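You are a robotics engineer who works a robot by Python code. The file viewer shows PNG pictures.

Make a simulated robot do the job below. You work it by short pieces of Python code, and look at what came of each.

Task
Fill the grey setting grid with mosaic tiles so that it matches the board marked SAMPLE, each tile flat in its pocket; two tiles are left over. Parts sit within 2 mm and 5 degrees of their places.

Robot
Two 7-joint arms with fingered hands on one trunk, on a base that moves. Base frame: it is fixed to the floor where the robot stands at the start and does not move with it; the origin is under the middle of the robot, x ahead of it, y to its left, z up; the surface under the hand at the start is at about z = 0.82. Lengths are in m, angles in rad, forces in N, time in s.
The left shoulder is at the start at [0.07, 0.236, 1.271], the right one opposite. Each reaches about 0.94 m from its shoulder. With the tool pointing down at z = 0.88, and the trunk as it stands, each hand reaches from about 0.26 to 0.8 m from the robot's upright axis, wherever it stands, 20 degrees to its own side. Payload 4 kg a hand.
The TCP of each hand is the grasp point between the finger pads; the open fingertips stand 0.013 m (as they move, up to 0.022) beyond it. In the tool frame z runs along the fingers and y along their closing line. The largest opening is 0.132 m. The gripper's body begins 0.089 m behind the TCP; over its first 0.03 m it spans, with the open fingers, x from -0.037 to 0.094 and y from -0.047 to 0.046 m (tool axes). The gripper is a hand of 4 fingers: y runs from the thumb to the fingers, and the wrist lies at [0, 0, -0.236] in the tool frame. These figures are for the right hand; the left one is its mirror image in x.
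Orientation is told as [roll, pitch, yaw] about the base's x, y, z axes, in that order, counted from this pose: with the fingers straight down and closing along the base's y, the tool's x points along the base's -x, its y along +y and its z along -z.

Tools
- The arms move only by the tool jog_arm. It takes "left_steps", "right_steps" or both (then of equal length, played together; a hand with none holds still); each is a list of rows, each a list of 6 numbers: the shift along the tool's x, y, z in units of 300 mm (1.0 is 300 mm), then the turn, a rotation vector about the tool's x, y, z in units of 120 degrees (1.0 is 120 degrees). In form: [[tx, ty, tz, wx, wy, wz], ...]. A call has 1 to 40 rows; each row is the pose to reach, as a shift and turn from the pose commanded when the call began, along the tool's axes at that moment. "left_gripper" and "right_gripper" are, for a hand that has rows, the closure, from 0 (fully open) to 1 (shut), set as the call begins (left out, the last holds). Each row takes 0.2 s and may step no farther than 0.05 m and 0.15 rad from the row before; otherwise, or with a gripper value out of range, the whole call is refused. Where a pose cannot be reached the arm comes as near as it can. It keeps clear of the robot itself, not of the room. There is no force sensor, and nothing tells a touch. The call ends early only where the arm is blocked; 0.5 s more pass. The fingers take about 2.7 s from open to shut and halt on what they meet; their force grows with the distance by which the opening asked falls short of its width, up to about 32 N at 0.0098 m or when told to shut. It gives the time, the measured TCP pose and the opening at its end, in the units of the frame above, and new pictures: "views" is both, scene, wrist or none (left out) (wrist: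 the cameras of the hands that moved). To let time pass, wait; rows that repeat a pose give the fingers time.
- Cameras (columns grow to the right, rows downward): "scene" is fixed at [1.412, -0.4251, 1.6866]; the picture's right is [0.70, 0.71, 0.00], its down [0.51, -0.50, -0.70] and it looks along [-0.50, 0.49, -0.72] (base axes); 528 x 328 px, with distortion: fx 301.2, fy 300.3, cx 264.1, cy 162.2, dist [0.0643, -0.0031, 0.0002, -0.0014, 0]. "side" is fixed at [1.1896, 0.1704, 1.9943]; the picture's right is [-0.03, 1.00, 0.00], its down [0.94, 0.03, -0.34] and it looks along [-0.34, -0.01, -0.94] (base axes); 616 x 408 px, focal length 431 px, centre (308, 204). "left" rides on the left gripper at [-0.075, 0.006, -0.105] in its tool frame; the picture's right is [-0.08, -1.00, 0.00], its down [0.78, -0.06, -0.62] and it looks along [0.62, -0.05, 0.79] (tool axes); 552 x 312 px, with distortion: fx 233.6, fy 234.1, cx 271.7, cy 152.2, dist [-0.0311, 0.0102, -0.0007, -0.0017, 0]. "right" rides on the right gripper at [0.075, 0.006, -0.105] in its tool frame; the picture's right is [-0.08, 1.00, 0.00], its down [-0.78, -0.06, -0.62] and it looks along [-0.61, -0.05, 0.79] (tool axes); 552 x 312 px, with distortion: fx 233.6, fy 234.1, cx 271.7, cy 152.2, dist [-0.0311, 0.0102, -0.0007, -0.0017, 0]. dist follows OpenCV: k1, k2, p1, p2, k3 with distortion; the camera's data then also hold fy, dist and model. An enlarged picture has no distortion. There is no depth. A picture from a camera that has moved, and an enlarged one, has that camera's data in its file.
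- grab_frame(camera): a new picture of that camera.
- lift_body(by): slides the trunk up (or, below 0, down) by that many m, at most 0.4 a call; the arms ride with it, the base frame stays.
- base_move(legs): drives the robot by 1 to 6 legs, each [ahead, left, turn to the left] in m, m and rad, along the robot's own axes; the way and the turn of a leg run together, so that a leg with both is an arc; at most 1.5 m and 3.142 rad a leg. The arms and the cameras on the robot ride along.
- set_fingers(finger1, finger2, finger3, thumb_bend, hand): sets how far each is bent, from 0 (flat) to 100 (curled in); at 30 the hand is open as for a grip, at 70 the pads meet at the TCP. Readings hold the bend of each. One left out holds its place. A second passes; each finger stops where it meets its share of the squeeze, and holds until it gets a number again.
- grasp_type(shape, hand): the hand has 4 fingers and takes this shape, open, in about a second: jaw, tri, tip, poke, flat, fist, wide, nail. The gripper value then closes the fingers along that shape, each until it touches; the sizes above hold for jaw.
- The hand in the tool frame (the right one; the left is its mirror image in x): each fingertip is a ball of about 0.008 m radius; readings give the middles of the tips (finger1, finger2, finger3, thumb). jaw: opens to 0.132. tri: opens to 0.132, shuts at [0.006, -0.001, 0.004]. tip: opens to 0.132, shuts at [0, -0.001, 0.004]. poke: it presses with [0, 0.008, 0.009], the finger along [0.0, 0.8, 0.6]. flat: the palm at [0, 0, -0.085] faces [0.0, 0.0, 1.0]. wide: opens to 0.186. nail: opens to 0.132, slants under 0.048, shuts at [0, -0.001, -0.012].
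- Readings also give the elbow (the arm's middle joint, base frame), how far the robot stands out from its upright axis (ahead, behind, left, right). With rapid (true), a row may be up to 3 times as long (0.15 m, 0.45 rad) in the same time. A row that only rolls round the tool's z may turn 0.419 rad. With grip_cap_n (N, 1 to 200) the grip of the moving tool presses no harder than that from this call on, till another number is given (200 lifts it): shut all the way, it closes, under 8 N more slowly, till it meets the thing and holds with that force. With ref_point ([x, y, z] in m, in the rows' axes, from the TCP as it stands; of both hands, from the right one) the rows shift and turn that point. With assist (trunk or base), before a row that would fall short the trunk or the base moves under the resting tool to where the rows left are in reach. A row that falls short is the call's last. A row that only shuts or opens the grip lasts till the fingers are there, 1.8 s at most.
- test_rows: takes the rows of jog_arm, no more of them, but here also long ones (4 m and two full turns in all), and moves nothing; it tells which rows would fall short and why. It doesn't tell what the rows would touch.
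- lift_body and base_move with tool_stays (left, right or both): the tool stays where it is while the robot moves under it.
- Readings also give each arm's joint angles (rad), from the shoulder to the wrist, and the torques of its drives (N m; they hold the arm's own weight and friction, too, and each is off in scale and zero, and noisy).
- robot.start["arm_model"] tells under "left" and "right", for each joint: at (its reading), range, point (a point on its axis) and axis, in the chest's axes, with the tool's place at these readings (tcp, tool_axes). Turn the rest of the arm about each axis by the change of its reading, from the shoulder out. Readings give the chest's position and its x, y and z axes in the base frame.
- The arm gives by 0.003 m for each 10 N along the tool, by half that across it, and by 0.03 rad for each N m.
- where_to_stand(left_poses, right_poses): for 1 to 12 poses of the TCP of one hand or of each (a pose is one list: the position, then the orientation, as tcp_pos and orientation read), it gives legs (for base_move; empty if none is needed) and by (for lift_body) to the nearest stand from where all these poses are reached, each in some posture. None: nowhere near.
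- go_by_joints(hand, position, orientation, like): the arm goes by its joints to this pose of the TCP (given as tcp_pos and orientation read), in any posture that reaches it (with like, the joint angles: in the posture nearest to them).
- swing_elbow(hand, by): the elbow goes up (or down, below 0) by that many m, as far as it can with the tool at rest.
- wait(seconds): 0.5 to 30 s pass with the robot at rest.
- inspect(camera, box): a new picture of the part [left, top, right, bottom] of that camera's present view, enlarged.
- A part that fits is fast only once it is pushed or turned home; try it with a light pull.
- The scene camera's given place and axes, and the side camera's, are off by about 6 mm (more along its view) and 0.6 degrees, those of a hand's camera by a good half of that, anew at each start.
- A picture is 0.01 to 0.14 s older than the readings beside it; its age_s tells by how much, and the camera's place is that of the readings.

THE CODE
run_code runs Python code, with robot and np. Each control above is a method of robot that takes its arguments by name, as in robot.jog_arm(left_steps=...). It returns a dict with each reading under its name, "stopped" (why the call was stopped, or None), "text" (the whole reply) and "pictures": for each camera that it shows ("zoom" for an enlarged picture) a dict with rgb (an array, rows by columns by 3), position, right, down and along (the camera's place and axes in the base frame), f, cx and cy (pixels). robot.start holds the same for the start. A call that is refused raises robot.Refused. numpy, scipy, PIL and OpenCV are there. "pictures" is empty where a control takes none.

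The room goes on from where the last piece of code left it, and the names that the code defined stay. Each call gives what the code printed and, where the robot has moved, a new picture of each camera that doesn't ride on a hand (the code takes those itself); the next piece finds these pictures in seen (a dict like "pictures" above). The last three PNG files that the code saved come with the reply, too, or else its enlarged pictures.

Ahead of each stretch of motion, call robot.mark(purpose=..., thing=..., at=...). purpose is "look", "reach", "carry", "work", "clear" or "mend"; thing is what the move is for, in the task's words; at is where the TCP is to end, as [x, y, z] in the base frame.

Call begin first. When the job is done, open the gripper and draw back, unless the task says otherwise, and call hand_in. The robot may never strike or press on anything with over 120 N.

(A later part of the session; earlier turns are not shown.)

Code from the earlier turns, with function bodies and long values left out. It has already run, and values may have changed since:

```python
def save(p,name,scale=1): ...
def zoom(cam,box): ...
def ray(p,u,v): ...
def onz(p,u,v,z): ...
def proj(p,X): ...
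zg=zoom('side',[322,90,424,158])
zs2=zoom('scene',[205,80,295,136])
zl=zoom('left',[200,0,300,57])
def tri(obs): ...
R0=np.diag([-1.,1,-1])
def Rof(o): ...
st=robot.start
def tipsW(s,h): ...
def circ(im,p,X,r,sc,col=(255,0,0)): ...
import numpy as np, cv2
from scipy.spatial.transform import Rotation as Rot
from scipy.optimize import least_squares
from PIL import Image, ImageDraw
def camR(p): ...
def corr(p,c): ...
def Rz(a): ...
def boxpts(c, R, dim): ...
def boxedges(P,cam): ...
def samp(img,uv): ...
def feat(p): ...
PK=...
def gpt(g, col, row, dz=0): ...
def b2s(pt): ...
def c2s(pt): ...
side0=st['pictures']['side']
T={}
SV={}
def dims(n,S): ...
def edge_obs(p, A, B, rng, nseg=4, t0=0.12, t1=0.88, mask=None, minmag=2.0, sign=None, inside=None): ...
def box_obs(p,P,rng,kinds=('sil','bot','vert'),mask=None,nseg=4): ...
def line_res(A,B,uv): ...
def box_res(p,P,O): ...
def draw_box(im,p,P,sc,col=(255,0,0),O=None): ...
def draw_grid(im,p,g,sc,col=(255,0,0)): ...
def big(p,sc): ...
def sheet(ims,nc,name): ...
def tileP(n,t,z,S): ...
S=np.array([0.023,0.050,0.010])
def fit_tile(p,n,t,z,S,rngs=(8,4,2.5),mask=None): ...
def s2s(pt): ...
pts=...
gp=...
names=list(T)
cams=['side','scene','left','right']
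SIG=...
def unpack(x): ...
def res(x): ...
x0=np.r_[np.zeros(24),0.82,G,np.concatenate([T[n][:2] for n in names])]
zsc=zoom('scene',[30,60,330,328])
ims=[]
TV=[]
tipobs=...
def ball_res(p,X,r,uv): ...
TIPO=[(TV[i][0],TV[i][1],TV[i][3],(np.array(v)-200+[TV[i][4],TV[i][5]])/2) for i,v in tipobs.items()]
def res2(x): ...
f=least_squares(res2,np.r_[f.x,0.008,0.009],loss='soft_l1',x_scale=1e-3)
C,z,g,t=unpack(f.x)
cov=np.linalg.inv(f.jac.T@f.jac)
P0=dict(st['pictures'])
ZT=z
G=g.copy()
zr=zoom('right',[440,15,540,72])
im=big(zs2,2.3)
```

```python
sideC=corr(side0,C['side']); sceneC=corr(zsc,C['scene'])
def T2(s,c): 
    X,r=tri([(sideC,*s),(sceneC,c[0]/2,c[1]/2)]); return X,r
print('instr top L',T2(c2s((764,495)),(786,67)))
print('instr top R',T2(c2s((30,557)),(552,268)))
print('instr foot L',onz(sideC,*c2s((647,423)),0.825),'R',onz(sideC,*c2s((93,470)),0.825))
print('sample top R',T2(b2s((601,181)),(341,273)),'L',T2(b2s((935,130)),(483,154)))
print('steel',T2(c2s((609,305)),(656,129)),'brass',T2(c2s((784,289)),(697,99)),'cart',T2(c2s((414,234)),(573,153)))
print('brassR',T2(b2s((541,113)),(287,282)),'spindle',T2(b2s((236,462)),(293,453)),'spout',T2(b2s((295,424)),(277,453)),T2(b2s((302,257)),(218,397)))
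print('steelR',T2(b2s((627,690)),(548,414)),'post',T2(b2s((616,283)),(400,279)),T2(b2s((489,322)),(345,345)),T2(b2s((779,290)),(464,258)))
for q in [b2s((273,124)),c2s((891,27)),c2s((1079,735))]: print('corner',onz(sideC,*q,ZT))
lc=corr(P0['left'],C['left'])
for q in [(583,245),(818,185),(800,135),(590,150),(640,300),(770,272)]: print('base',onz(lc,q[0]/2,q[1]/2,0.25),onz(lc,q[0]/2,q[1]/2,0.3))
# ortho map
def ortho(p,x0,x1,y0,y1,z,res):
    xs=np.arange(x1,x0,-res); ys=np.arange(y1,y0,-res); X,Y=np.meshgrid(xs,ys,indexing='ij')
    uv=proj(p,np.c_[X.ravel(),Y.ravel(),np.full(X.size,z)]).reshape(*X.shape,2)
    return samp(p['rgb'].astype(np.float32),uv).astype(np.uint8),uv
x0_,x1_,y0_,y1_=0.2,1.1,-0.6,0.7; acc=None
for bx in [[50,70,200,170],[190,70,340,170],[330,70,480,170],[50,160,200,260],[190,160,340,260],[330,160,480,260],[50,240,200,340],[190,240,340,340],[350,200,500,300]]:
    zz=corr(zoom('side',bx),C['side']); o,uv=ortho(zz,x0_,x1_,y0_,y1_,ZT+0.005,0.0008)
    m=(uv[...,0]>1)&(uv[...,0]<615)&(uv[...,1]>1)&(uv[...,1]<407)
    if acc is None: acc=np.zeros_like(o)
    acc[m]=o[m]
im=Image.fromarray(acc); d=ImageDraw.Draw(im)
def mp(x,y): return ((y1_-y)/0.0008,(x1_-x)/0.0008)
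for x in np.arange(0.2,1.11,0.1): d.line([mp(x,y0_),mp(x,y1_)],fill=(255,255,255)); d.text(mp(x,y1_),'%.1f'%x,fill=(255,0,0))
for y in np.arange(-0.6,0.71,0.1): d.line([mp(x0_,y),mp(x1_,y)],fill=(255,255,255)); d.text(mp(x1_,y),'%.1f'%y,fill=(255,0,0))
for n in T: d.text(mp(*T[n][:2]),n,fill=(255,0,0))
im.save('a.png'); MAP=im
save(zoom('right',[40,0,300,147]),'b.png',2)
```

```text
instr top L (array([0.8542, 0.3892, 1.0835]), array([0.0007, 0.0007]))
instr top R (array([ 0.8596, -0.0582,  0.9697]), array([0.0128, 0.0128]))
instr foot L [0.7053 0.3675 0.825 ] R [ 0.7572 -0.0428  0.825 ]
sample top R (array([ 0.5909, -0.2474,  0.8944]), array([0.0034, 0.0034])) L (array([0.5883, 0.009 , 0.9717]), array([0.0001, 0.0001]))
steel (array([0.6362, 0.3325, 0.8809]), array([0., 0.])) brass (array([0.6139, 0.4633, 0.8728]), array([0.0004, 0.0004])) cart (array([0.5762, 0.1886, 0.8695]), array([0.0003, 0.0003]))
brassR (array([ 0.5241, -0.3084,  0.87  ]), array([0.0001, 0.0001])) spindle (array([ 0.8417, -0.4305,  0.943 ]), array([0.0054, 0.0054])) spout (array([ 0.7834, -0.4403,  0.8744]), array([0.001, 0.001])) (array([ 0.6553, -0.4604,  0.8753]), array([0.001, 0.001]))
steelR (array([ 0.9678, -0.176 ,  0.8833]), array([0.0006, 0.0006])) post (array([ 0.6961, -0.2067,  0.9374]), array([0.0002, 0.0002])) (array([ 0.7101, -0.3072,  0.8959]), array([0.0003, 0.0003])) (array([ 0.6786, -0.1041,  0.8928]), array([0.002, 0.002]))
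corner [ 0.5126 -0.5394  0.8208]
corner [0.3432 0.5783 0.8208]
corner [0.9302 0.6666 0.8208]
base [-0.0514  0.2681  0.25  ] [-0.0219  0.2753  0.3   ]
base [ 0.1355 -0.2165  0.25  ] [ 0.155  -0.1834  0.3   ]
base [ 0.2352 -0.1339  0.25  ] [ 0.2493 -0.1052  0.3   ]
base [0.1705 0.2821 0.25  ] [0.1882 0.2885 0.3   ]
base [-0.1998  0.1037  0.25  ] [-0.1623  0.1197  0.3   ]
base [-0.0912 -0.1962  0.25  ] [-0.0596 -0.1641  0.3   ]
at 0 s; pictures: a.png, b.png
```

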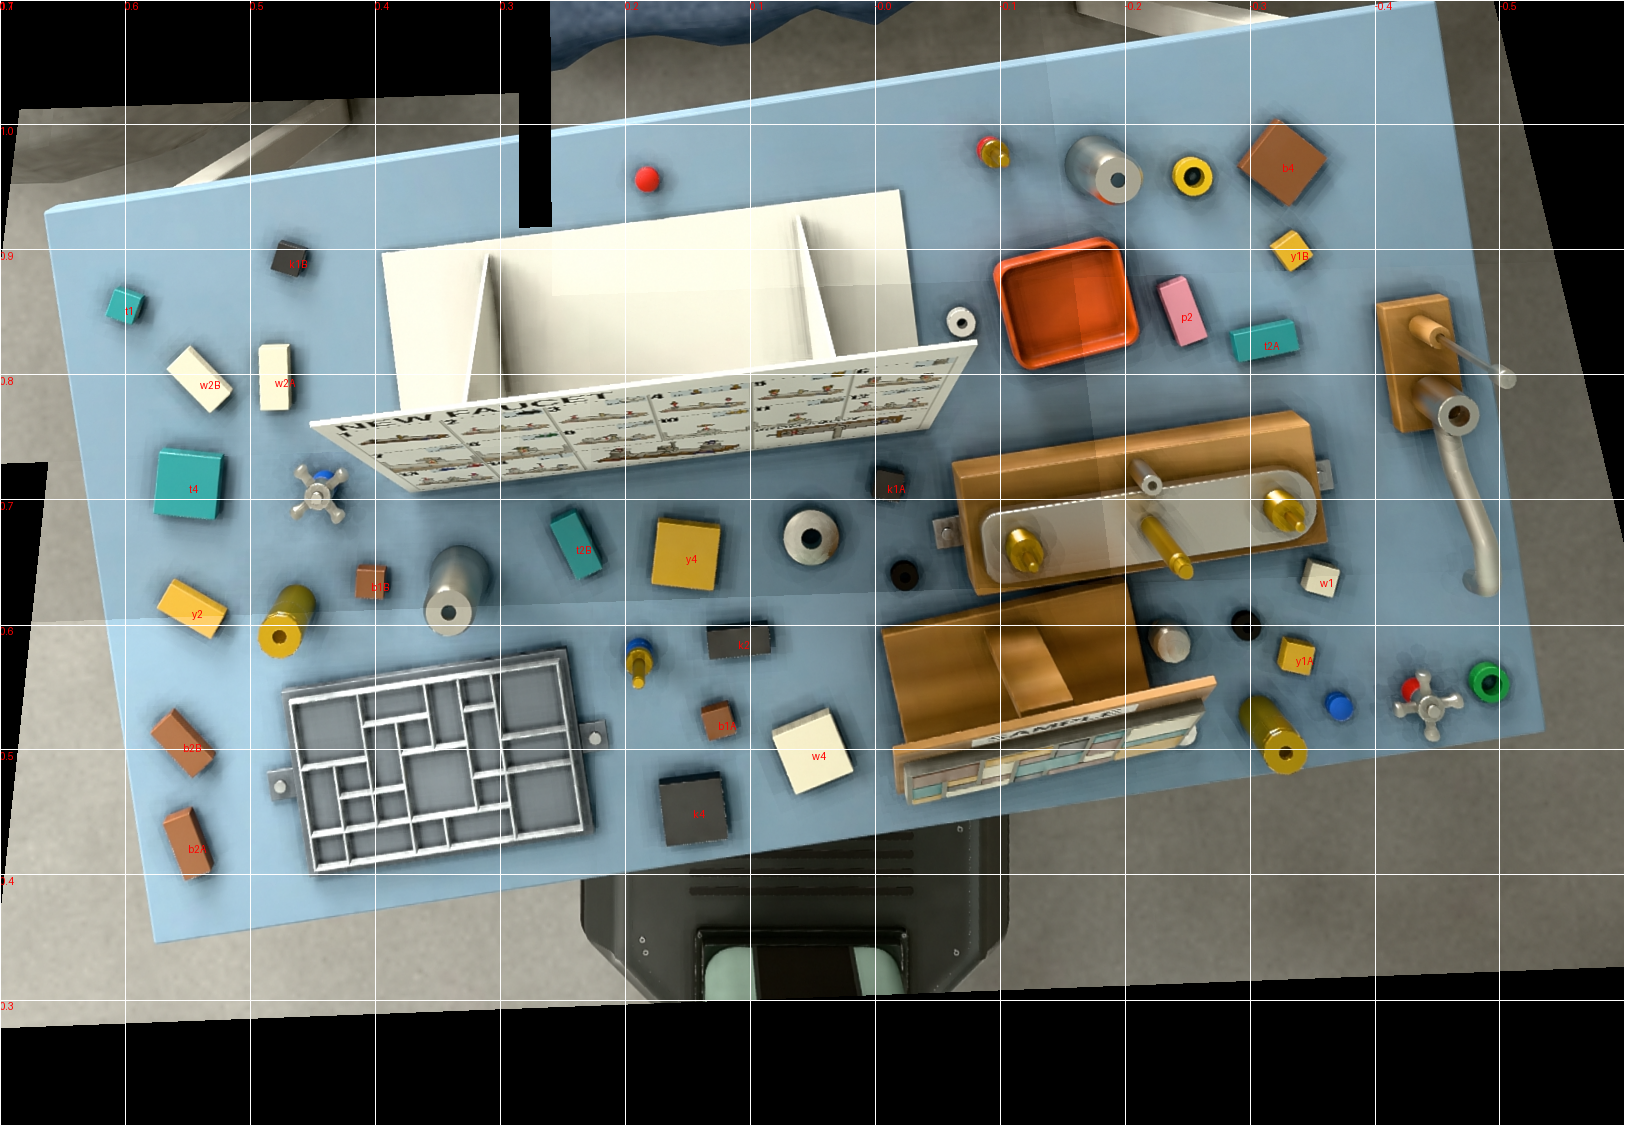

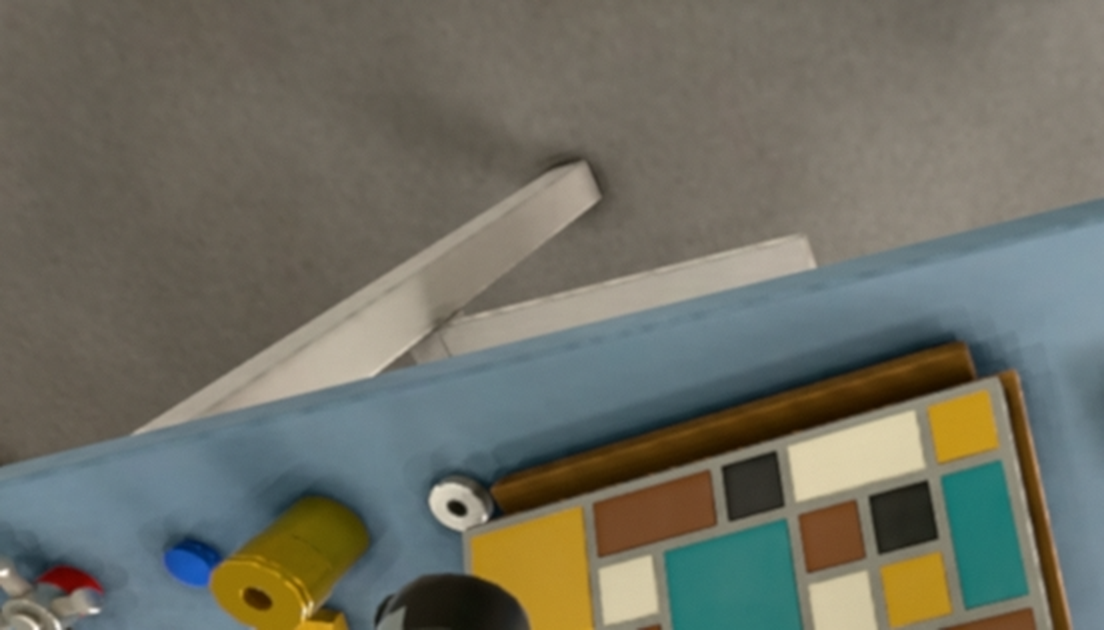

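```python
AM=st['arm_model']
def fk(h,q):
    m=AM[h]; R=np.eye(3); p=np.zeros(3); pts=[];axs=[]
    for i in range(7):
        a=np.array(m['axis'][i],float); a/=np.linalg.norm(a); c=np.array(m['point'][i])
        pts.append(R@c+p); axs.append(R@a)
        Ri=Rot.from_rotvec(a*(q[i]-m['at'][i])).as_matrix(); p=p+R@(c-Ri@c); R=R@Ri
    return R@np.array(m['tcp'])+p, R@np.array(m['tool_axes']).T, np.array(pts),np.array(axs)
def ik(h,pos,Rt,q0,it=60):
    lim=np.array(AM[h]['range']); q=np.array(q0,float); mid=lim.mean(1); half=(lim[:,1]-lim[:,0])/2
    for k in range(it):
        p,R,pts,axs=fk(h,q); e=np.r_[pos-p,0.3*Rot.from_matrix(Rt@R.T).as_rotvec()]
        J=np.r_[np.cross(axs,p-pts).T,0.3*axs.T]
        Ji=J.T@np.linalg.inv(J@J.T+1e-4*np.eye(6)); u=(q-mid)/half
        dq=Ji@e+(np.eye(7)-Ji@J)@(-0.15*u**5 if k<it-8 else 0*u)
        dq*=min(1,0.3/np.abs(dq).max()); q=np.clip(q+dq,lim[:,0],lim[:,1])
    p,R,pts,axs=fk(h,q); err=np.linalg.norm(np.r_[pos-p,0.3*Rot.from_matrix(Rt@R.T).as_rotvec()])
    return q,err,np.min(np.minimum(q-lim[:,0],lim[:,1]-q)[:6]),pts
def pocket(n,g=None):
    g=G if g is None else g
    c,r,w,h=PK[n]; return gpt(g,c+w/2,r+h/2)
def chk(h,stand,XY,z=0.835,yaw=0):
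    bx,by,th,cz=stand; R=Rz(th); pos=R.T@(np.array([XY[0]-bx,XY[1]-by,z-cz]))-[0.008,0.002,0]
    q,err,mg,pts=ik(h,pos,Rz(yaw)@R0,AM[h]['at'])
    return q,err,mg,pts
for stand in [(0.2,0.1,0,1.27),(0.22,0.1,0,1.2),(0.2,0.05,0.4,1.27),(0.24,0.08,0.15,1.22)]:
    print(stand)
    for h,L in (('left',['t1','k1B','k1A','w4','b2A','yellow4','yellow1n','black1n']),('right',['b4','y1B','y1A','k1A','w4','brown4','yellow1n','yellow1f','teal2h'])):
        for n in L:
            XY=T[n][:2] if n in T else pocket(n)[:2]
            q,err,mg,pts=chk(h,stand,XY); print('  ',h,n,round(err,3),round(mg,2),q.round(2),'elbow',pts[3].round(2))
```

```text
(0.2, 0.1, 0, 1.27)
   left t1 0.162 0.0 [-1.15  2.57  0.08  0.95 -0.23  0.79 -2.2 ] elbow [0.35 0.42 0.09]
   left k1B 0.198 0.0 [-1.15  2.57  0.32  1.01 -0.47  0.7  -2.18] elbow [0.35 0.41 0.1 ]
   left k1A 0.389 0.0 [-1.15  2.57  1.04  1.72 -0.94  0.08 -1.41] elbow [0.35 0.4  0.11]
   left w4 0.326 0.0 [-1.15  2.57  1.08  2.31 -1.01 -0.24 -0.92] elbow [0.35 0.4  0.11]
   left b2A 0.0 0.17 [-0.04  1.94 -0.86  2.34 -0.64 -0.26 -2.66] elbow [0.09 0.57 0.1 ]
   left yellow4 0.127 0.0 [-1.15  2.57  0.69  2.51 -0.86 -0.45 -1.3 ] elbow [0.35 0.41 0.1 ]
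   left yellow1n 0.018 0.0 [-0.88  1.94  0.02  2.51 -0.78 -0.51 -2.21] elbow [0.18 0.56 0.06]
   left black1n 0.063 0.0 [-1.15  2.49  0.31  2.51 -0.63 -0.56 -1.7 ] elbow [0.34 0.44 0.09]
   right b4 0.224 0.0 [ 1.37  0.24 -2.57  0.03 -0.04  1.32  1.25] elbow [ 0.4  -0.3  -0.09]
   right y1B 0.05 0.0 [ 1.45  0.29 -2.57  0.32 -0.82  0.96  0.5 ] elbow [ 0.4  -0.32 -0.07]
   right y1A 0.0 0.22 [ 1.25  1.43 -1.63  2.   -1.24 -0.2   0.54] elbow [ 0.14 -0.58 -0.03]
   right k1A 0.0 0.28 [ 1.56  0.41 -1.96  1.65 -1.19 -0.04  1.23] elbow [ 0.4  -0.35 -0.01]
   right w4 0.0 0.28 [ 1.57  0.21 -2.05  2.24 -1.18 -0.28  1.97] elbow [ 0.41 -0.28 -0.01]
   right brown4 0.257 0.0 [ 1.25 -0.4  -1.74  0.83 -1.46 -0.2   1.61] elbow [ 0.36 -0.07 -0.1 ]
   right yellow1n 0.256 0.0 [ 1.18 -0.4  -1.77  1.07 -1.47 -0.28  1.88] elbow [ 0.35 -0.07 -0.12]
   right yellow1f 0.217 0.0 [ 1.23 -0.4  -1.74  1.   -1.47 -0.24  1.74] elbow [ 0.36 -0.07 -0.11]
   right teal2h 0.0 0.04 [ 1.5  -0.37 -1.91  1.6  -1.26 -0.07  1.97] elbow [ 0.38 -0.09 -0.03]
(0.22, 0.1, 0, 1.2)
   left t1 0.036 0.0 [-1.15  2.57  0.13  1.07 -0.44  0.79 -2.34] elbow [0.35 0.42 0.09]
   left k1B 0.102 0.0 [-1.15  2.57  0.44  1.1  -0.71  0.68 -2.32] elbow [0.35 0.41 0.1 ]
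   left k1A 0.34 0.0 [-1.15  2.57  1.15  1.77 -1.05  0.15 -1.37] elbow [0.35 0.4  0.11]
   left w4 0.279 0.0 [-1.15  2.57  1.23  2.38 -1.1  -0.09 -0.81] elbow [0.35 0.4  0.12]
   left b2A 0.0 0.02 [ 0.35  2.11 -1.06  2.49 -0.78 -0.14 -2.65] elbow [0.03 0.55 0.15]
   left yellow4 0.137 0.0 [-1.15  2.57  0.89  2.51 -1.05 -0.27 -1.13] elbow [0.35 0.4  0.11]
   left yellow1n 0.137 0.0 [-0.06  1.95 -0.51  2.51 -0.97 -0.34 -2.15] elbow [0.1  0.56 0.11]
   left black1n 0.177 0.0 [-0.86  2.26  0.36  2.51 -0.92 -0.39 -1.6 ] elbow [0.26 0.49 0.13]
   right b4 0.225 0.0 [ 1.52  0.28 -2.57  0.17 -0.15  1.36  1.15] elbow [ 0.4  -0.32 -0.04]
   right y1B 0.0 0.19 [ 1.6   0.44 -2.2   0.51 -1.27  0.54  0.14] elbow [ 0.39 -0.36 -0.01]
   right y1A 0.0 0.04 [ 1.4   1.53 -1.58  2.16 -1.43 -0.1   0.62] elbow [ 0.11 -0.58 -0.01]
   right k1A 0.0 0.28 [ 1.76  0.44 -2.    1.83 -1.19  0.08  1.38] elbow [ 0.39 -0.36  0.05]
   right w4 0.0 0.1 [ 1.81  0.17 -2.    2.41 -1.14 -0.11  2.16] elbow [ 0.41 -0.27  0.07]
   right brown4 0.235 0.0 [ 1.58 -0.4  -1.78  1.06 -1.39  0.11  1.83] elbow [ 0.37 -0.07 -0.  ]
   right yellow1n 0.254 0.0 [ 1.55 -0.4  -1.73  1.29 -1.42  0.03  2.1 ] elbow [ 0.37 -0.07 -0.01]
   right yellow1f 0.208 0.0 [ 1.57 -0.4  -1.75  1.22 -1.4   0.06  1.96] elbow [ 0.37 -0.07 -0.  ]
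   right teal2h 0.0 0.02 [ 1.75 -0.39 -1.85  1.76 -1.2   0.1   2.14] elbow [ 0.37 -0.08  0.05]
(0.2, 0.05, 0.4, 1.27)
   left t1 0.399 0.0 [-1.15  2.57  0.25  0.74 -0.25  0.86 -1.85] elbow [0.35 0.42 0.09]
   left k1B 0.432 0.0 [-1.15  2.57  0.51  0.91 -0.54  0.68 -1.89] elbow [0.35 0.41 0.1 ]
   left k1A 0.526 0.0 [-1.15  2.57  1.15  1.82 -0.97 -0.01 -1.07] elbow [0.35 0.4  0.12]
   left w4 0.403 0.0 [-1.15  2.57  1.15  2.31 -1.05 -0.25 -0.74] elbow [0.35 0.4  0.11]
   left b2A 0.0 0.17 [-0.99  2.28  0.23  2.08 -0.64 -0.03 -2.2 ] elbow [0.28 0.49 0.1 ]
   left yellow4 0.168 0.0 [-1.15  2.57  0.87  2.33 -0.92 -0.26 -1.28] elbow [0.35 0.4  0.11]
   left yellow1n 0.0 0.02 [-1.13  2.43  0.44  2.29 -0.71 -0.21 -1.86] elbow [0.32 0.45 0.09]
   left black1n 0.059 0.0 [-1.15  2.57  0.62  2.34 -0.77 -0.27 -1.56] elbow [0.35 0.41 0.1 ]
   right b4 0.0 0.23 [ 1.44  0.74 -2.33  0.39 -1.06  0.71 -0.12] elbow [ 0.33 -0.45 -0.06]
   right y1B 0.0 0.23 [ 1.4   1.16 -1.76  1.   -1.24  0.12 -0.12] elbow [ 0.23 -0.54 -0.03]
   right y1A 0.0 0.26 [ 0.86  1.96 -1.61  2.25 -0.85 -0.21  0.2 ] elbow [-0.01 -0.57  0.07]
   right k1A 0.0 0.24 [ 1.52  0.88 -1.91  1.96 -1.23 -0.17  1.05] elbow [ 0.31 -0.49 -0.02]
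   right w4 0.0 0.11 [ 1.55  0.41 -2.09  2.4  -1.21 -0.4   1.92] elbow [ 0.4  -0.35 -0.02]
   right brown4 0.094 0.0 [ 1.4  -0.4  -1.84  0.82 -1.34  0.01  1.37] elbow [ 0.37 -0.07 -0.06]
   right yellow1n 0.13 0.0 [ 1.34 -0.4  -1.78  0.99 -1.4  -0.12  1.59] elbow [ 0.36 -0.07 -0.08]
   right yellow1f 0.062 0.0 [ 1.4  -0.4  -1.83  1.02 -1.34 -0.03  1.53] elbow [ 0.37 -0.07 -0.06]
   right teal2h 0.0 0.28 [ 1.56 -0.1  -1.96  1.75 -1.19 -0.08  1.84] elbow [ 0.41 -0.17 -0.01]
(0.24, 0.08, 0.15, 1.22)
   left t1 0.135 0.0 [-1.15  2.57  0.24  0.97 -0.46  0.8  -2.24] elbow [0.35 0.42 0.09]
   left k1B 0.191 0.0 [-1.15  2.57  0.52  1.06 -0.71  0.66 -2.21] elbow [0.35 0.41 0.1 ]
   left k1A 0.395 0.0 [-1.15  2.57  1.16  1.84 -1.03  0.08 -1.21] elbow [0.35 0.4  0.12]
   left w4 0.327 0.0 [-1.15  2.57  1.22  2.42 -1.09 -0.17 -0.69] elbow [0.35 0.4  0.12]
   left b2A 0.0 0.1 [ 0.05  1.98 -0.72  2.41 -0.82 -0.15 -2.53] elbow [0.08 0.56 0.12]
   left yellow4 0.147 0.0 [-1.15  2.57  0.87  2.51 -1.02 -0.32 -1.12] elbow [0.35 0.4  0.11]
   left yellow1n 0.08 0.0 [-0.63  1.98  0.    2.51 -0.92 -0.37 -2.05] elbow [0.17 0.55 0.1 ]
   left black1n 0.118 0.0 [-1.05  2.4   0.46  2.51 -0.86 -0.43 -1.55] elbow [0.31 0.46 0.11]
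   right b4 0.0 0.1 [ 1.56  0.48 -2.47  0.42 -1.1   0.79  0.14] elbow [ 0.38 -0.38 -0.03]
   right y1B 0.0 0.17 [ 1.6   0.89 -1.93  1.02 -1.3   0.19  0.15] elbow [ 0.31 -0.49 -0.  ]
   right y1A 0.0 0.21 [ 0.89  1.81 -1.3   2.3  -1.18 -0.14  0.49] elbow [ 0.03 -0.58  0.04]
   right k1A 0.0 0.26 [ 1.71  0.61 -2.    2.   -1.21 -0.03  1.36] elbow [ 0.37 -0.41  0.03]
   right w4 0.0 0.04 [ 1.74  0.16 -2.05  2.48 -1.15 -0.23  2.23] elbow [ 0.41 -0.26  0.05]
   right brown4 0.197 0.0 [ 1.5  -0.4  -1.78  1.02 -1.4   0.04  1.73] elbow [ 0.37 -0.07 -0.03]
   right yellow1n 0.231 0.0 [ 1.45 -0.4  -1.75  1.21 -1.45 -0.05  1.98] elbow [ 0.37 -0.07 -0.04]
   right yellow1f 0.175 0.0 [ 1.49 -0.4  -1.76  1.18 -1.42 -0.    1.86] elbow [ 0.37 -0.07 -0.03]
   right teal2h 0.0 0.07 [ 1.69 -0.33 -1.88  1.8  -1.2   0.03  2.12] elbow [ 0.38 -0.1   0.03]
at 0 s; pictures: none, as the robot has not moved
```

```python
def ps(n,yaw,z=0.835):
    XY=T[n][:2] if n in T else pocket(n)[:2]; return [float(XY[0]),float(XY[1]),z,0,0,float(np.radians(yaw))]
L=[ps('t1',-20),ps('k1B',-18),ps('k1A',80),ps('w4',20),ps('b2A',20),ps('yellow4',9),ps('yellow1n',9),ps('black1n',9),ps('k1B',-18,1.0)]
Rr=[ps('b4',53),ps('y1B',36),ps('y1A',-13),ps('brown4',9),ps('yellow1n',9),ps('yellow1f',9),ps('teal2h',99),ps('b4',53,1.0)]
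print(robot.where_to_stand(left_poses=L)['text'])
print(robot.where_to_stand(right_poses=Rr)['text'])
print(robot.where_to_stand(left_poses=L,right_poses=Rr)['text'])
```

```text
legs: [[0.375, 0.075, 0.0]]
by: 0.1
legs: [[0.3, 0.0, 0.0], [0.0, 0.0, 1.047]]
by: 0.0
legs: None
by: None
at 0 s; pictures: scene, side
```

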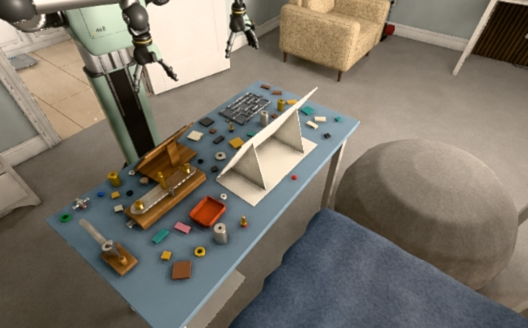

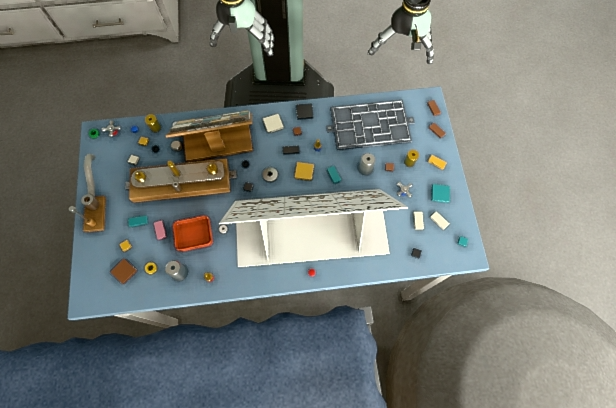

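```python
def fkb(h,Q):
    m=AM[h]; N=len(Q); R=np.tile(np.eye(3),(N,1,1)); p=np.zeros((N,3)); pts=[];axs=[]
    for i in range(7):
        a=np.array(m['axis'][i],float); a/=np.linalg.norm(a); c=np.array(m['point'][i])
        pts.append(R@c+p); axs.append(R@a)
        K=np.array([[0,-a[2],a[1]],[a[2],0,-a[0]],[-a[1],a[0],0]]); th=(Q[:,i]-m['at'][i])[:,None,None]
        Ri=np.eye(3)+np.sin(th)*K+(1-np.cos(th))*(K@K); p=p+np.einsum('nij,nj->ni',R,c-Ri@c); R=R@Ri
    return R@np.array(m['tcp'])+p, R@np.array(m['tool_axes']).T, np.stack(pts,1),np.stack(axs,1)
def ikb(h,pos,q0,it=80):
    lim=np.array(AM[h]['range']); N=len(pos); Q=np.tile(np.array(q0,float),(N,1)); mid=lim.mean(1); half=(lim[:,1]-lim[:,0])/2
    for k in range(it):
        p,R,pts,axs=fkb(h,Q); e=np.c_[pos-p,0.3*np.cross(R[:,:,2],[0,0,-1.])[:,:2]]
        J=np.concatenate([np.cross(axs,p[:,None]-pts),0.3*axs[:,:,:2]],2).transpose(0,2,1)[:,:,:6]
        Ji=J.transpose(0,2,1)@np.linalg.inv(J@J.transpose(0,2,1)+1e-4*np.eye(5)); u=((Q-mid)/half)[:,:6]
        dq=(Ji@e[...,None])[...,0]+(((np.eye(6)-Ji@J)@(-0.15*u**7)[...,None])[...,0] if k<it-8 else 0)
        dq*=np.minimum(1,0.3/(np.abs(dq).max(1)+1e-9))[:,None]; Q[:,:6]=np.clip(Q[:,:6]+dq,lim[:6,0],lim[:6,1])
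    p,R,pts,axs=fkb(h,Q); err=np.linalg.norm(np.c_[pos-p,0.3*np.cross(R[:,:,2],[0,0,-1.])],axis=1)
    mg=np.minimum(Q-lim[:,0],lim[:,1]-Q)[:,:6].min(1)
    return Q,err,mg,pts,R
xs=np.arange(0.0,0.85,0.025); ys=np.arange(-0.85,0.5,0.025); zs_=np.array([-0.65,-0.55,-0.45,-0.35,-0.25,-0.15])
X,Y,Z=np.meshgrid(xs,ys,zs_,indexing='ij'); pos=np.c_[X.ravel(),Y.ravel(),Z.ravel()]
Q,err,mg,_,_=ikb('right',pos,[1.5,0.6,-1.9,1.7,-1.2,0,1])
M=np.where(err<0.002,mg,-err*5).reshape(X.shape)
from scipy.interpolate import RegularGridInterpolator as RGI
MI=RGI((xs,ys,zs_),M,bounds_error=False,fill_value=-1)
import matplotlib; matplotlib.use('Agg'); import matplotlib.pyplot as plt
fig,ax=plt.subplots(2,3,figsize=(16,8))
for i,a in enumerate(ax.ravel()):
    a.pcolormesh(ys,xs,M[:,:,i],vmin=-0.1,vmax=0.4); a.set_title(str(zs_[i])); a.invert_xaxis(); a.grid()
plt.tight_layout(); plt.savefig('a.png')
```

```text
Traceback (most recent call last):
  File "code14", line 27, in <module>
    import matplotlib; matplotlib.use('Agg'); import matplotlib.pyplot as plt
    ^^^^^^^^^^^^^^^^^
ModuleNotFoundError: No module named 'matplotlib'
at 0 s; pictures: none, as the robot has not moved
```

```python
ims=[]
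for i in range(6):
    a=np.clip((M[::-1,::-1,i]+0.1)/0.5,0,1); im=Image.fromarray(cv2.applyColorMap((a*255).astype(np.uint8),cv2.COLORMAP_VIRIDIS)[...,::-1]).resize((len(ys)*10,len(xs)*10),Image.NEAREST)
    d=ImageDraw.Draw(im); d.text((5,5),str(zs_[i]))
    for y in np.arange(-0.8,0.5,0.2): u=(ys[-1]-y)/0.025*10+5; d.line([(u,0),(u,400)],fill=(255,255,255)); d.text((u+2,20),'%.1f'%y)
    for x in np.arange(0,0.85,0.2): v=(xs[-1]-x)/0.025*10+5; d.line([(0,v),(600,v)],fill=(255,255,255)); d.text((2,v),'%.1f'%x)
    ims.append(im)
sheet(ims,3,'a.png')
def XYof(n): return T[n][:2] if n in T else pocket(n)[:2]
def marg(h,stand,L,zz=(0.835,0.9)):
    bx,by,th,cz=stand; P=np.array([[*XYof(n),z] for n in L for z in zz])-[bx,by,cz]; P=P@Rz(th)-[0.008,0,0]
    if h=='left': P=P*[1,-1,1]
    return MI(P).reshape(len(L),-1).min(1)
e0=np.array([0.5126,-0.5394]); e1=np.array([0.3432,0.5783]); en=np.array([-(e1-e0)[1],(e1-e0)[0]]); en/=np.linalg.norm(en)
def search(req,mind=0.2):
    out=[]
    for bx in np.arange(0,0.35,0.02):
        for by in np.arange(-0.2,0.55,0.025):
            dd=(np.array([bx,by])-e0)@en
            if dd<mind: continue
            for th in np.arange(-0.6,1.2,0.1):
                for cz in (1.2,1.27,1.35,1.42):
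                    s=(bx,by,th,cz); out.append((min(marg(h,s,L).min() for h,L in req),dd,*s))
    out=np.array(out); return out[np.argsort(-out[:,0])]
GP=['brown4','yellow4','white4','yellow1n']
print(search([('left',['t1','k1B','b2A','b1B','t2B']+GP)])[:8])
print(search([('left',['t1','k1B','b2A','b1B','t2B','y4','w4','k1A']+GP)])[:8])
print(search([('right',['b4','y1B','t2A','y1A','w1','brown4','yellow1n','yellow1f','teal2h','white1'])])[:8])
print(search([('right',['b4','y1B','t2A','y1A','w1','brown4','yellow1n','yellow1f','teal2h','white1'])],0.15)[:8])
```

```text
[[ 0.1282  0.2491  0.16    0.125  -0.4     1.42  ]
 [ 0.1192  0.2126  0.14    0.5    -0.6     1.42  ]
 [ 0.1151  0.2651  0.14    0.15   -0.5     1.42  ]
 [ 0.1091  0.2811  0.12    0.175  -0.6     1.42  ]
 [ 0.1035  0.2293  0.18    0.125  -0.3     1.42  ]
 [ 0.1008  0.2811  0.12    0.175  -0.5     1.42  ]
 [ 0.0999  0.2784  0.1     0.325  -0.6     1.42  ]
 [ 0.0994  0.2849  0.12    0.15   -0.6     1.42  ]]
[[ 0.1282  0.2491  0.16    0.125  -0.4     1.42  ]
 [ 0.1151  0.2651  0.14    0.15   -0.5     1.42  ]
 [ 0.1091  0.2811  0.12    0.175  -0.6     1.42  ]
 [ 0.1035  0.2293  0.18    0.125  -0.3     1.42  ]
 [ 0.1008  0.2811  0.12    0.175  -0.5     1.42  ]
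 [ 0.0994  0.2849  0.12    0.15   -0.6     1.42  ]
 [ 0.0983  0.2971  0.1     0.2    -0.6     1.42  ]
 [ 0.0977  0.2651  0.14    0.15   -0.6     1.42  ]]
[[ 0.2162  0.2715  0.16   -0.025   0.9     1.35  ]
 [ 0.2035  0.2443  0.18    0.025   0.8     1.35  ]
 [ 0.2023  0.264   0.16    0.025   0.8     1.35  ]
 [ 0.1838  0.2988  0.14   -0.075   1.      1.35  ]
 [ 0.1724  0.217   0.2     0.075   0.7     1.35  ]
 [ 0.167   0.2913  0.14   -0.025   0.9     1.35  ]
 [ 0.1525  0.2678  0.16   -0.      0.8     1.35  ]
 [ 0.146   0.2405  0.18    0.05    0.7     1.35  ]]
[[ 0.2162  0.2715  0.16   -0.025   0.9     1.35  ]
 [ 0.2035  0.2443  0.18    0.025   0.8     1.35  ]
 [ 0.2023  0.264   0.16    0.025   0.8     1.35  ]
 [ 0.1838  0.2988  0.14   -0.075   1.      1.35  ]
 [ 0.1724  0.217   0.2     0.075   0.7     1.35  ]
 [ 0.167   0.2913  0.14   -0.025   0.9     1.35  ]
 [ 0.1525  0.2678  0.16   -0.      0.8     1.35  ]
 [ 0.146   0.2405  0.18    0.05    0.7     1.35  ]]
at 0 s; pictures: a.png
```

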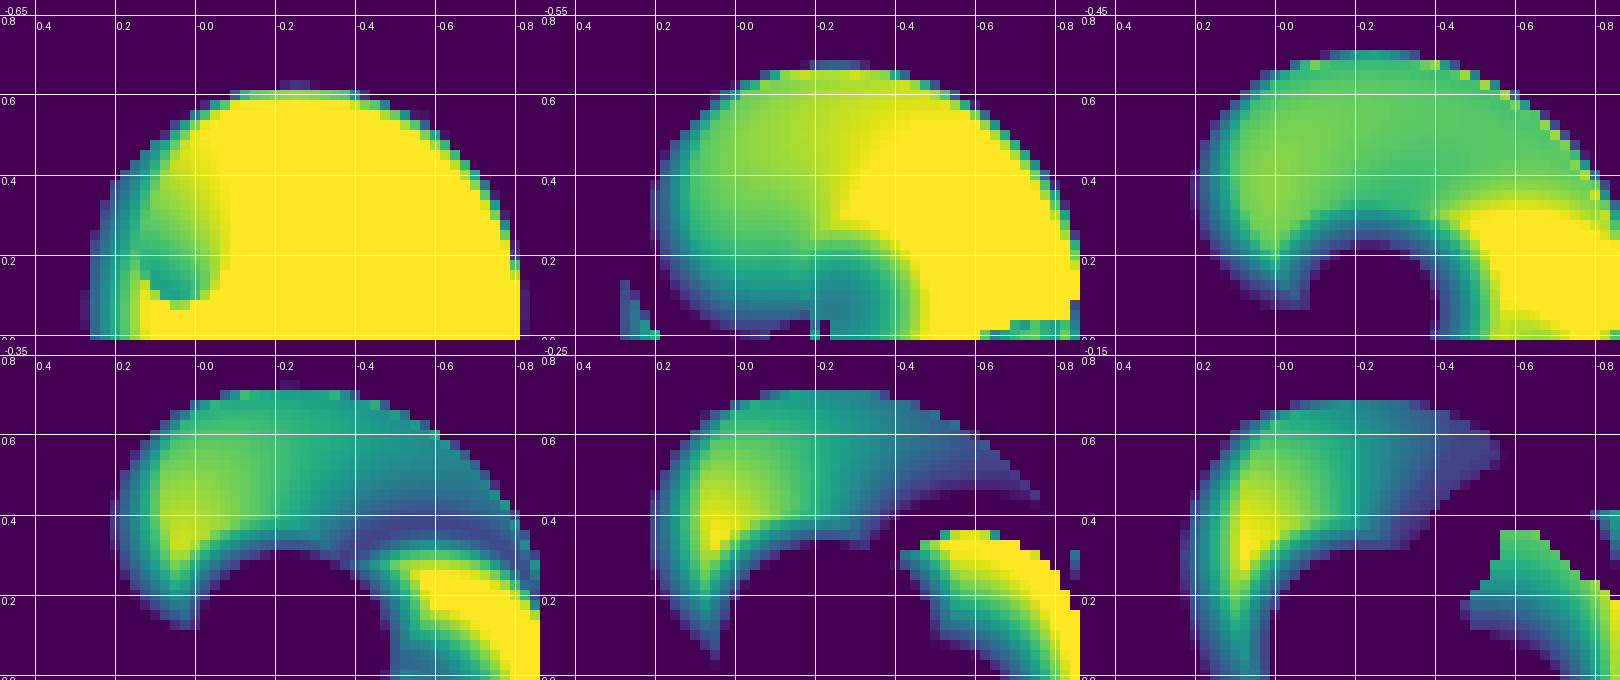

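```python
robot.mark(purpose='reach',thing='brown long mosaic tile',at=[float(T['b2A'][0]),float(T['b2A'][1]),0.84])
r=robot.grasp_type(shape='tip',hand='left'); print(r['text']); last=r
zz=corr(zoom('side',[350,0,470,80]),C['side']); im=big(zz,2)
for X in tipsW(r,'left'): circ(im,zz,X,0.008,2)
im.save('a.png')
zz=corr(zoom('scene',[200,0,300,62]),C['scene']); im=big(zz,2)
for X in tipsW(r,'left'): circ(im,zz,X,0.008,2)
im.save('b.png')
save(robot.grab_frame(camera='left')['pictures']['left'],'c.png',2)
```

```text
time: 0.9
left_tcp_pos: [0.4209, 0.3947, 1.0736]
left_orientation: [-0.003, 0.001, 0.0]
left_width: 0.1322
left_shape: tip
left_bend: [3.0, 30.0, 3.0, 25.0]
left_fingertips: [[-0.0234, 0.1003, -0.0095], [-0.0005, 0.0742, 0.005], [0.0234, 0.1003, -0.0102], [0.0005, -0.0761, 0.0032]]
left_joint angles: [-0.293, 2.21, 0.286, 2.124, -1.164, 0.469, -2.3]
left_joint torques: [10.88, 10.65, 6.06, -3.79, -0.02, -0.02, 0.0]
left_elbow: [0.1623, 0.5111, 1.4688]
right_tcp_pos: [0.411, -0.021, 1.0741]
right_orientation: [-0.002, 0.002, 0.0]
right_width: 0.1318
right_shape: jaw
right_bend: [30.0, 30.0, 30.0, 30.0]
right_fingertips: [[0.023, 0.0743, 0.005], [-0.0001, 0.0739, 0.0057], [-0.0236, 0.074, 0.0054], [0.0002, -0.0742, 0.0041]]
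right_joint angles: [1.972, 0.302, -1.621, 2.028, -1.461, 0.374, 1.737]
right_joint torques: [20.87, 2.46, 11.06, -3.56, -0.13, -0.06, -0.05]
right_elbow: [0.3836, -0.3103, 1.4018]
trunk travel left (down, up): [-0.75, 0.19]
robot x, y, heading: [-0.0041, 0.0, -0.004]
stands out: [0.521, 0.288, 0.596, 0.367]
chest position: [0.004, 0.0018, 1.2699]
chest axes: [[1.0, 0.0, -0.003], [0.0, 1.0, -0.0013], [0.003, 0.0013, 1.0]]
at 1 s; pictures: scene, side, a.png, b.png, c.png
```

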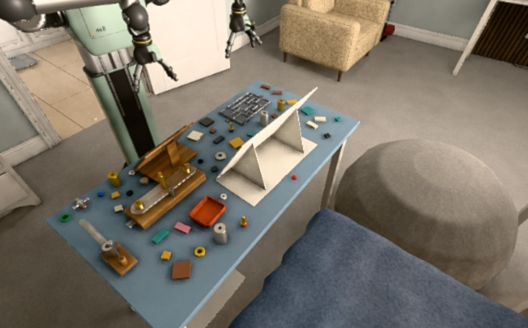

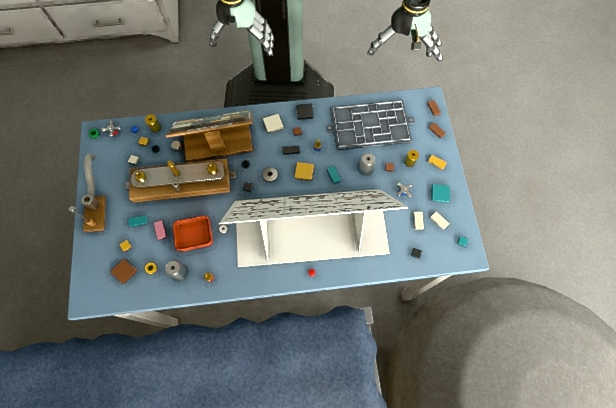

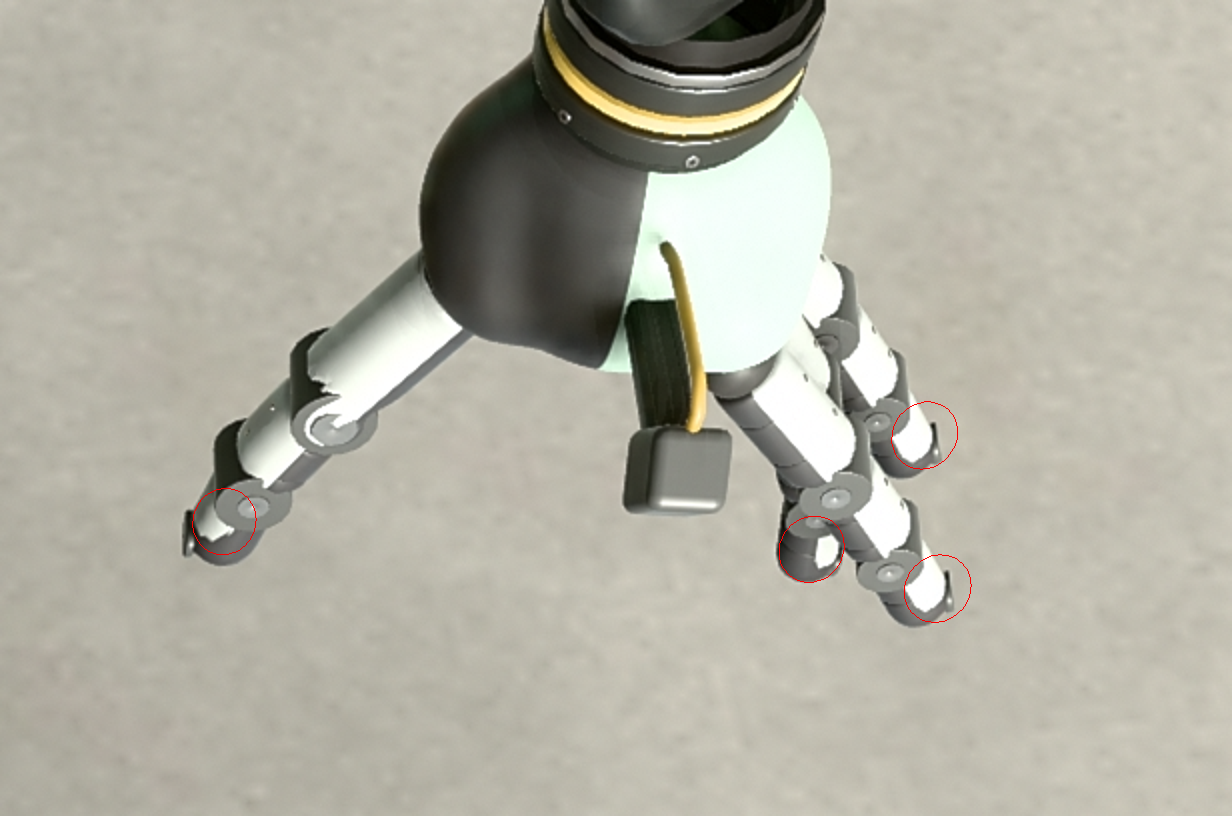

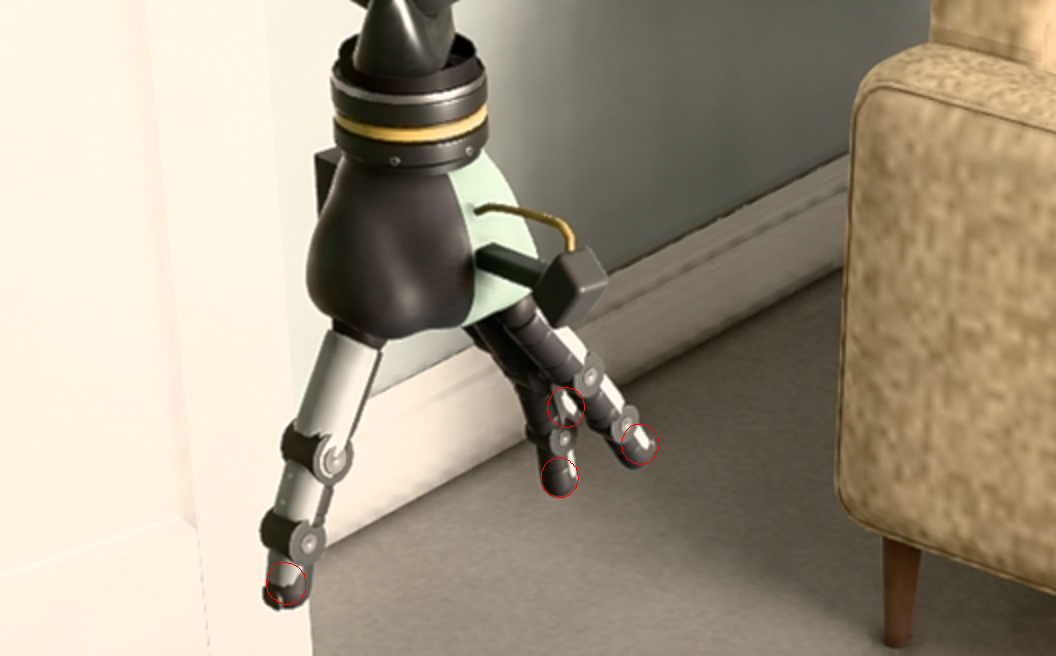

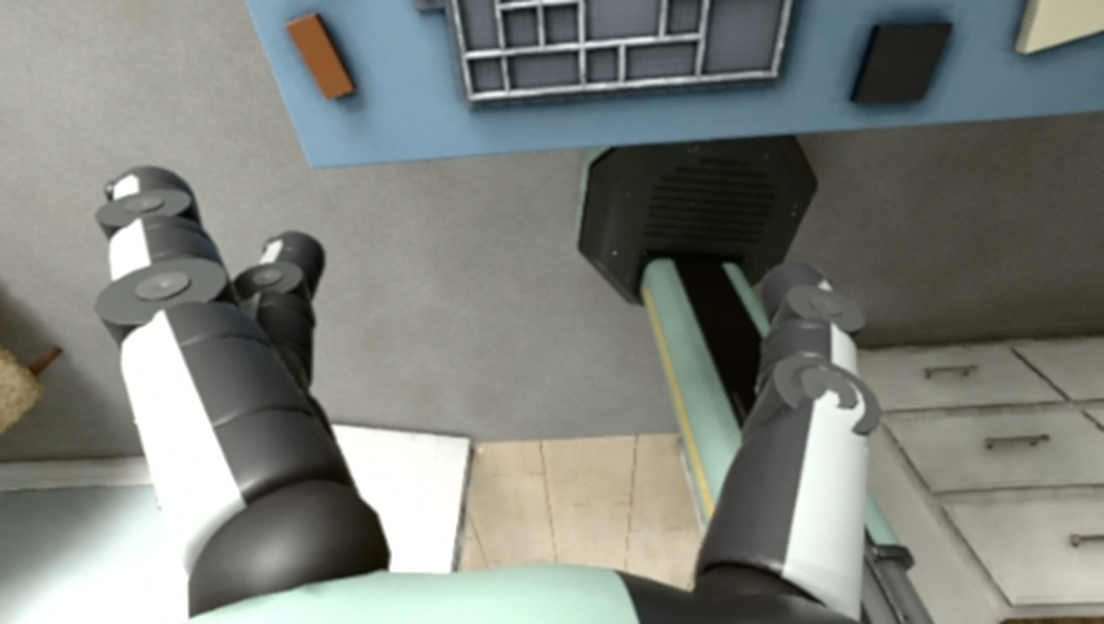

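```python
lib3=r'''
def seg(a,b,r,n=5): return [[*(np.array(a)+(np.array(b)-np.array(a))*t),r] for t in np.linspace(0,1,n)]
def handS(h,w,pinch=True):
    s=[]
    if pinch:
        for sg in (1,-1):
            tip=[0,sg*(w/2+0.009),0.010]; dj=[0,sg*(w/2*0.9+0.02),-0.012]; mj=[0,sg*(w/2*0.7+0.03),-0.04]
            s+=seg(tip,dj,0.0105,3)+seg(dj,mj,0.012,3)+seg(mj,[0,sg*0.03,-0.09],0.013,4)
    for x in (0.023,-0.023): s+=seg([x,0.03,-0.09],[x,0.072,-0.05],0.012,4)+seg([x,0.072,-0.05],[x,0.101,-0.011],0.0105,5)
    s+=[[0,0,-0.115,0.052],[0,0,-0.16,0.042],[0,0,-0.2,0.045],[0,0,-0.236,0.06],[0.078,0.006,-0.108,0.023],[0.05,0.006,-0.12,0.018]]
    s=np.array(s)
    if h=='left': s[:,0]*=-1
    return s
CYL={'steel':(0.636,0.3325,0.022,0.882),'brass':(0.614,0.463,0.017,0.874),'cart':(0.576,0.189,0.011,0.871),'cross':(0.713,0.442,0.028,0.86),'disc':(0.670,0.052,0.023,0.836),
'ring1':(0.64,-0.023,0.012,0.832),'brassR':(0.524,-0.308,0.017,0.871),'dome':(0.588,-0.233,0.016,0.85),'ring2':(0.6,-0.296,0.012,0.832),'cap':(0.534,-0.37,0.011,0.83),'crossR':(0.54,-0.44,0.028,0.86),
'steelR':(0.968,-0.176,0.022,0.885),'ringY':(0.958,-0.253,0.016,0.838),'post':(0.696,-0.207,0.009,0.94),'post2':(0.71,-0.307,0.016,0.9),'post3':(0.679,-0.104,0.016,0.9),'post4':(0.73,-0.2,0.009,0.9),
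'spout0':(0.783,-0.44,0.018,0.88),'spout1':(0.74,-0.44,0.011,0.885),'spout2':(0.70,-0.45,0.011,0.885),'spout3':(0.655,-0.46,0.012,0.885),'spindle':(0.845,-0.43,0.012,0.99),'cartR':(0.98,-0.09,0.011,0.871)}
def obox(a,b,c,th):
    a,b,c=map(np.array,(a,b,c)); u=b-a; v=c-a; v=v-u*(v@u)/(u@u); n=np.cross(u,v); n/=np.linalg.norm(n)
    return (a+u/2+v/2,np.stack([u/np.linalg.norm(u),v/np.linalg.norm(v),n],1),np.array([np.linalg.norm(u)/2,np.linalg.norm(v)/2,th/2]))
BOX={'instr':obox([0.705,0.368,0.825],[0.757,-0.045,0.825],[0.854,0.389,1.085],0.012),
'instrbase':obox([0.705,0.368,0.822],[0.757,-0.045,0.822],[0.897,0.394,0.822],0.008),
'gussetL':obox([0.75,0.30,0.82],[0.895,0.31,0.82],[0.75,0.30,1.0],0.01),
'sample':obox([0.47,-0.012,0.825],[0.52,-0.25,0.825],[0.588,0.009,0.973],0.03),
'samplebase':obox([0.47,-0.025,0.826],[0.51,-0.225,0.826],[0.597,-0.005,0.826],0.016),
'deck':obox([0.632,-0.078,0.838],[0.675,-0.345,0.838],[0.735,-0.06,0.838],0.044),
'tab':obox([0.662,-0.05,0.823],[0.666,-0.07,0.823],[0.684,-0.046,0.823],0.012),
'stand':obox([0.757,-0.408,0.828],[0.763,-0.465,0.828],[0.86,-0.395,0.828],0.02),
'tray':obox([0.805,-0.115,0.833],[0.825,-0.21,0.833],[0.89,-0.095,0.833],0.026)}
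def clear_pts(W,r,skip=()):
    best=(9,'')
    for n,(x,y,rr,top) in CYL.items():
        dr=np.hypot(W[:,0]-x,W[:,1]-y)-rr; dz=W[:,2]-top
        d=(np.hypot(np.maximum(dr,0),np.maximum(dz,0))+np.minimum(np.maximum(dr,dz),0)-r).min()
        if d<best[0] and n not in skip: best=(d,n)
    for n,(c,R,hs) in BOX.items():
        q=np.abs((W-c)@R)-hs; d=(np.linalg.norm(np.maximum(q,0),axis=1)+np.minimum(q.max(1),0)-r).min()
        if d<best[0] and n not in skip: best=(d,n)
    return best
def clearance(h,pos,R,w):
    s=handS(h,w); return clear_pts(pos+s[:,:3]@R.T,s[:,3])
'''
open('lib3.py','w').write(lib3); exec(lib3)
print(T2(b2s((601,181)),(341,273)), onz(sideC,*b2s((601,181)),0.972), onz(sideC,*c2s((30,557)),1.0835),onz(sideC,*b2s((236,462)),0.97))
for n in T:
    if n in('k4','p2'): continue
    h='right' if T[n][1]<0 else 'left'; out=[]
    for k in range(4):
        yaw=T[n][2]+k*np.pi/2; w=dims(n,S)[1 if k%2==0 else 0]+0.012
        d,o=clearance(h,np.array([*T[n][:2],ZT+0.019]),Rz(yaw)@R0,w); out.append('%4d:%4d %-9s'%(np.degrees(yaw)%360,d*1000,o))
    print('%-4s'%n,h[0],*out)
for h in ('left',):
  for n in PK:
    out=[]
    for k in range(4):
        yaw=G[3]+k*np.pi/2; w=PK[n][2 if k%2==0 else 3]*0.027+0.008
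        d,o=clearance(h,pocket(n)+[0,0,0.017],Rz(yaw)@R0,w); out.append('%4d:%4d %-9s'%(np.degrees(yaw)%360,d*1000,o))
    print('%-9s'%n,pocket(n)[:2],*out)
```

```text
(array([ 0.5909, -0.2474,  0.8944]), array([0.0034, 0.0034])) [ 0.6364 -0.2152  0.972 ] [ 0.9065 -0.0258  1.0835] [ 0.8461 -0.4191  0.97  ]
y1A  r   77:  -4 brassR     167: -19 crossR     257: -16 deck       347:  -9 dome     
w1   r   74:  -4 brassR     164:   0 spout3     254:   8 deck       344: -19 deck     
t2A  r  281:   2 deck        11:  -5 tray       101: -19 deck       191:   2 stand    
y1B  r   36:  22 spindle    126:   0 spindle    216:  47 spindle    306:   2 ringY    
b4   r   52:  24 ringY      142:  23 stand      232:  24 ringY      322:  27 ringY    
k1A  r   77:  -1 instr      167: -19 deck       257: -17 instr      347: -15 instr    
w4   l   21:  -8 sample     111:  12 sample     201: -23 sample     291:  -8 sample   
b1A  l   15:  31 cart       105:  30 cart       195:  17 sample     285:   7 cart     
k2   l  276:   0 sample       6:  -1 cart        96:  43 sample     186:   7 cart     
y4   l  353:  21 instr       83: -11 cart       173:   4 disc       263: -15 instr    
t2B  l   24: -21 steel      114:  -6 cart       204:  -1 instr      294: -12 instr    
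b1B  l   84:  18 cross      174: -12 steel      264:  -9 instr      354:  -5 steel    
b2A  l   19: 143 brass      109: 144 brass      199: 105 brass      289: 103 brass    
b2B  l   43:  69 brass      133:  96 brass      223:  12 brass      313:  63 brass    
y2   l   60:  42 brass      150:  -4 brass      240:   2 cross      330:  16 brass    
t4   l  354:  18 cross       84:  45 brass      174: -19 cross      264:  64 cross    
w2A  l    1:  43 instr       91: -19 cross      181:  14 instrbase  271:   8 instr    
w2B  l   44:  86 cross      134:  -8 cross      224:  59 instrbase  314:  40 cross    
t1   l  340: 135 cross       70: 136 cross      160:  73 cross      250: 125 cross    
k1B  l   71:  28 instr      161:  14 instrbase  251:  28 instr      341:  28 instr    
brown4    [0.5172 0.4367]    8:  58 brass       98:  21 brass      188:  48 steel      278: -15 brass    
yellow2   [0.5389 0.3853]    8:  39 brass       98:  46 steel      188:  33 steel      278:  11 steel    
black2    [0.5317 0.3431]    8:  49 brass       98:  21 steel      188:  36 cart       278: -29 steel    
teal1     [0.5493 0.3184]    8:  43 brass       98:  11 steel      188:  13 cart       278: -10 steel    
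white4    [0.5421 0.2762]    8:  23 cart        98:  29 steel      188: -13 cart       278: -14 steel    
white2v   [0.4966 0.3924]    8:  72 brass       98:  62 brass      188:  73 steel      278:  11 brass    
brown1f   [0.5142 0.3678]    8:  63 brass       98:  55 steel      188:  61 steel      278:   1 steel    
brown2v   [0.5091 0.3122]    8:  55 steel       98:  42 steel      188:  17 cart       278:   2 steel    
teal2v    [0.4616 0.4418]    8:  77 brass       98:  73 brass      188: 104 steel      278:  29 brass    
yellow1f  [0.4791 0.4171]    8:  71 brass       98:  72 brass      188:  86 steel      278:  11 brass    
teal4     [0.4761 0.3482]    8:  77 steel       98:  76 steel      188:  66 cart       278:  24 steel    
teal2h    [0.502  0.2699]    8:  50 cart        98:  70 cart       188:  16 cart       278:  12 steel    
black1f   [0.4524 0.413 ]    8:  87 brass       98:  98 brass      188: 113 steel      278:  38 brass    
brown1n   [0.4565 0.3862]    8:  93 brass       98: 106 brass      188: 108 cart       278:  44 brass    
white1    [0.469  0.3059]    8:  77 steel       98:  92 steel      188:  50 cart       278:  39 steel    
yellow4   [0.4618 0.2637]    8:  86 cart        98:  81 cart       188:  56 cart       278:  46 cart     
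yellow1n  [0.4214 0.4356]    8: 105 brass       98: 122 brass      188: 143 steel      278:  68 brass    
white2h   [0.4277 0.3954]    8: 108 brass       98: 127 brass      188: 134 cart       278:  67 brass    
black1n   [0.4339 0.3553]    8: 109 steel       98: 128 steel      188: 103 cart       278:  67 steel    
brown2h   [0.4401 0.3152]    8:  99 steel       98: 119 steel      188:  80 cart       278:  63 steel
at 1 s; pictures: none, as the robot has not moved
```

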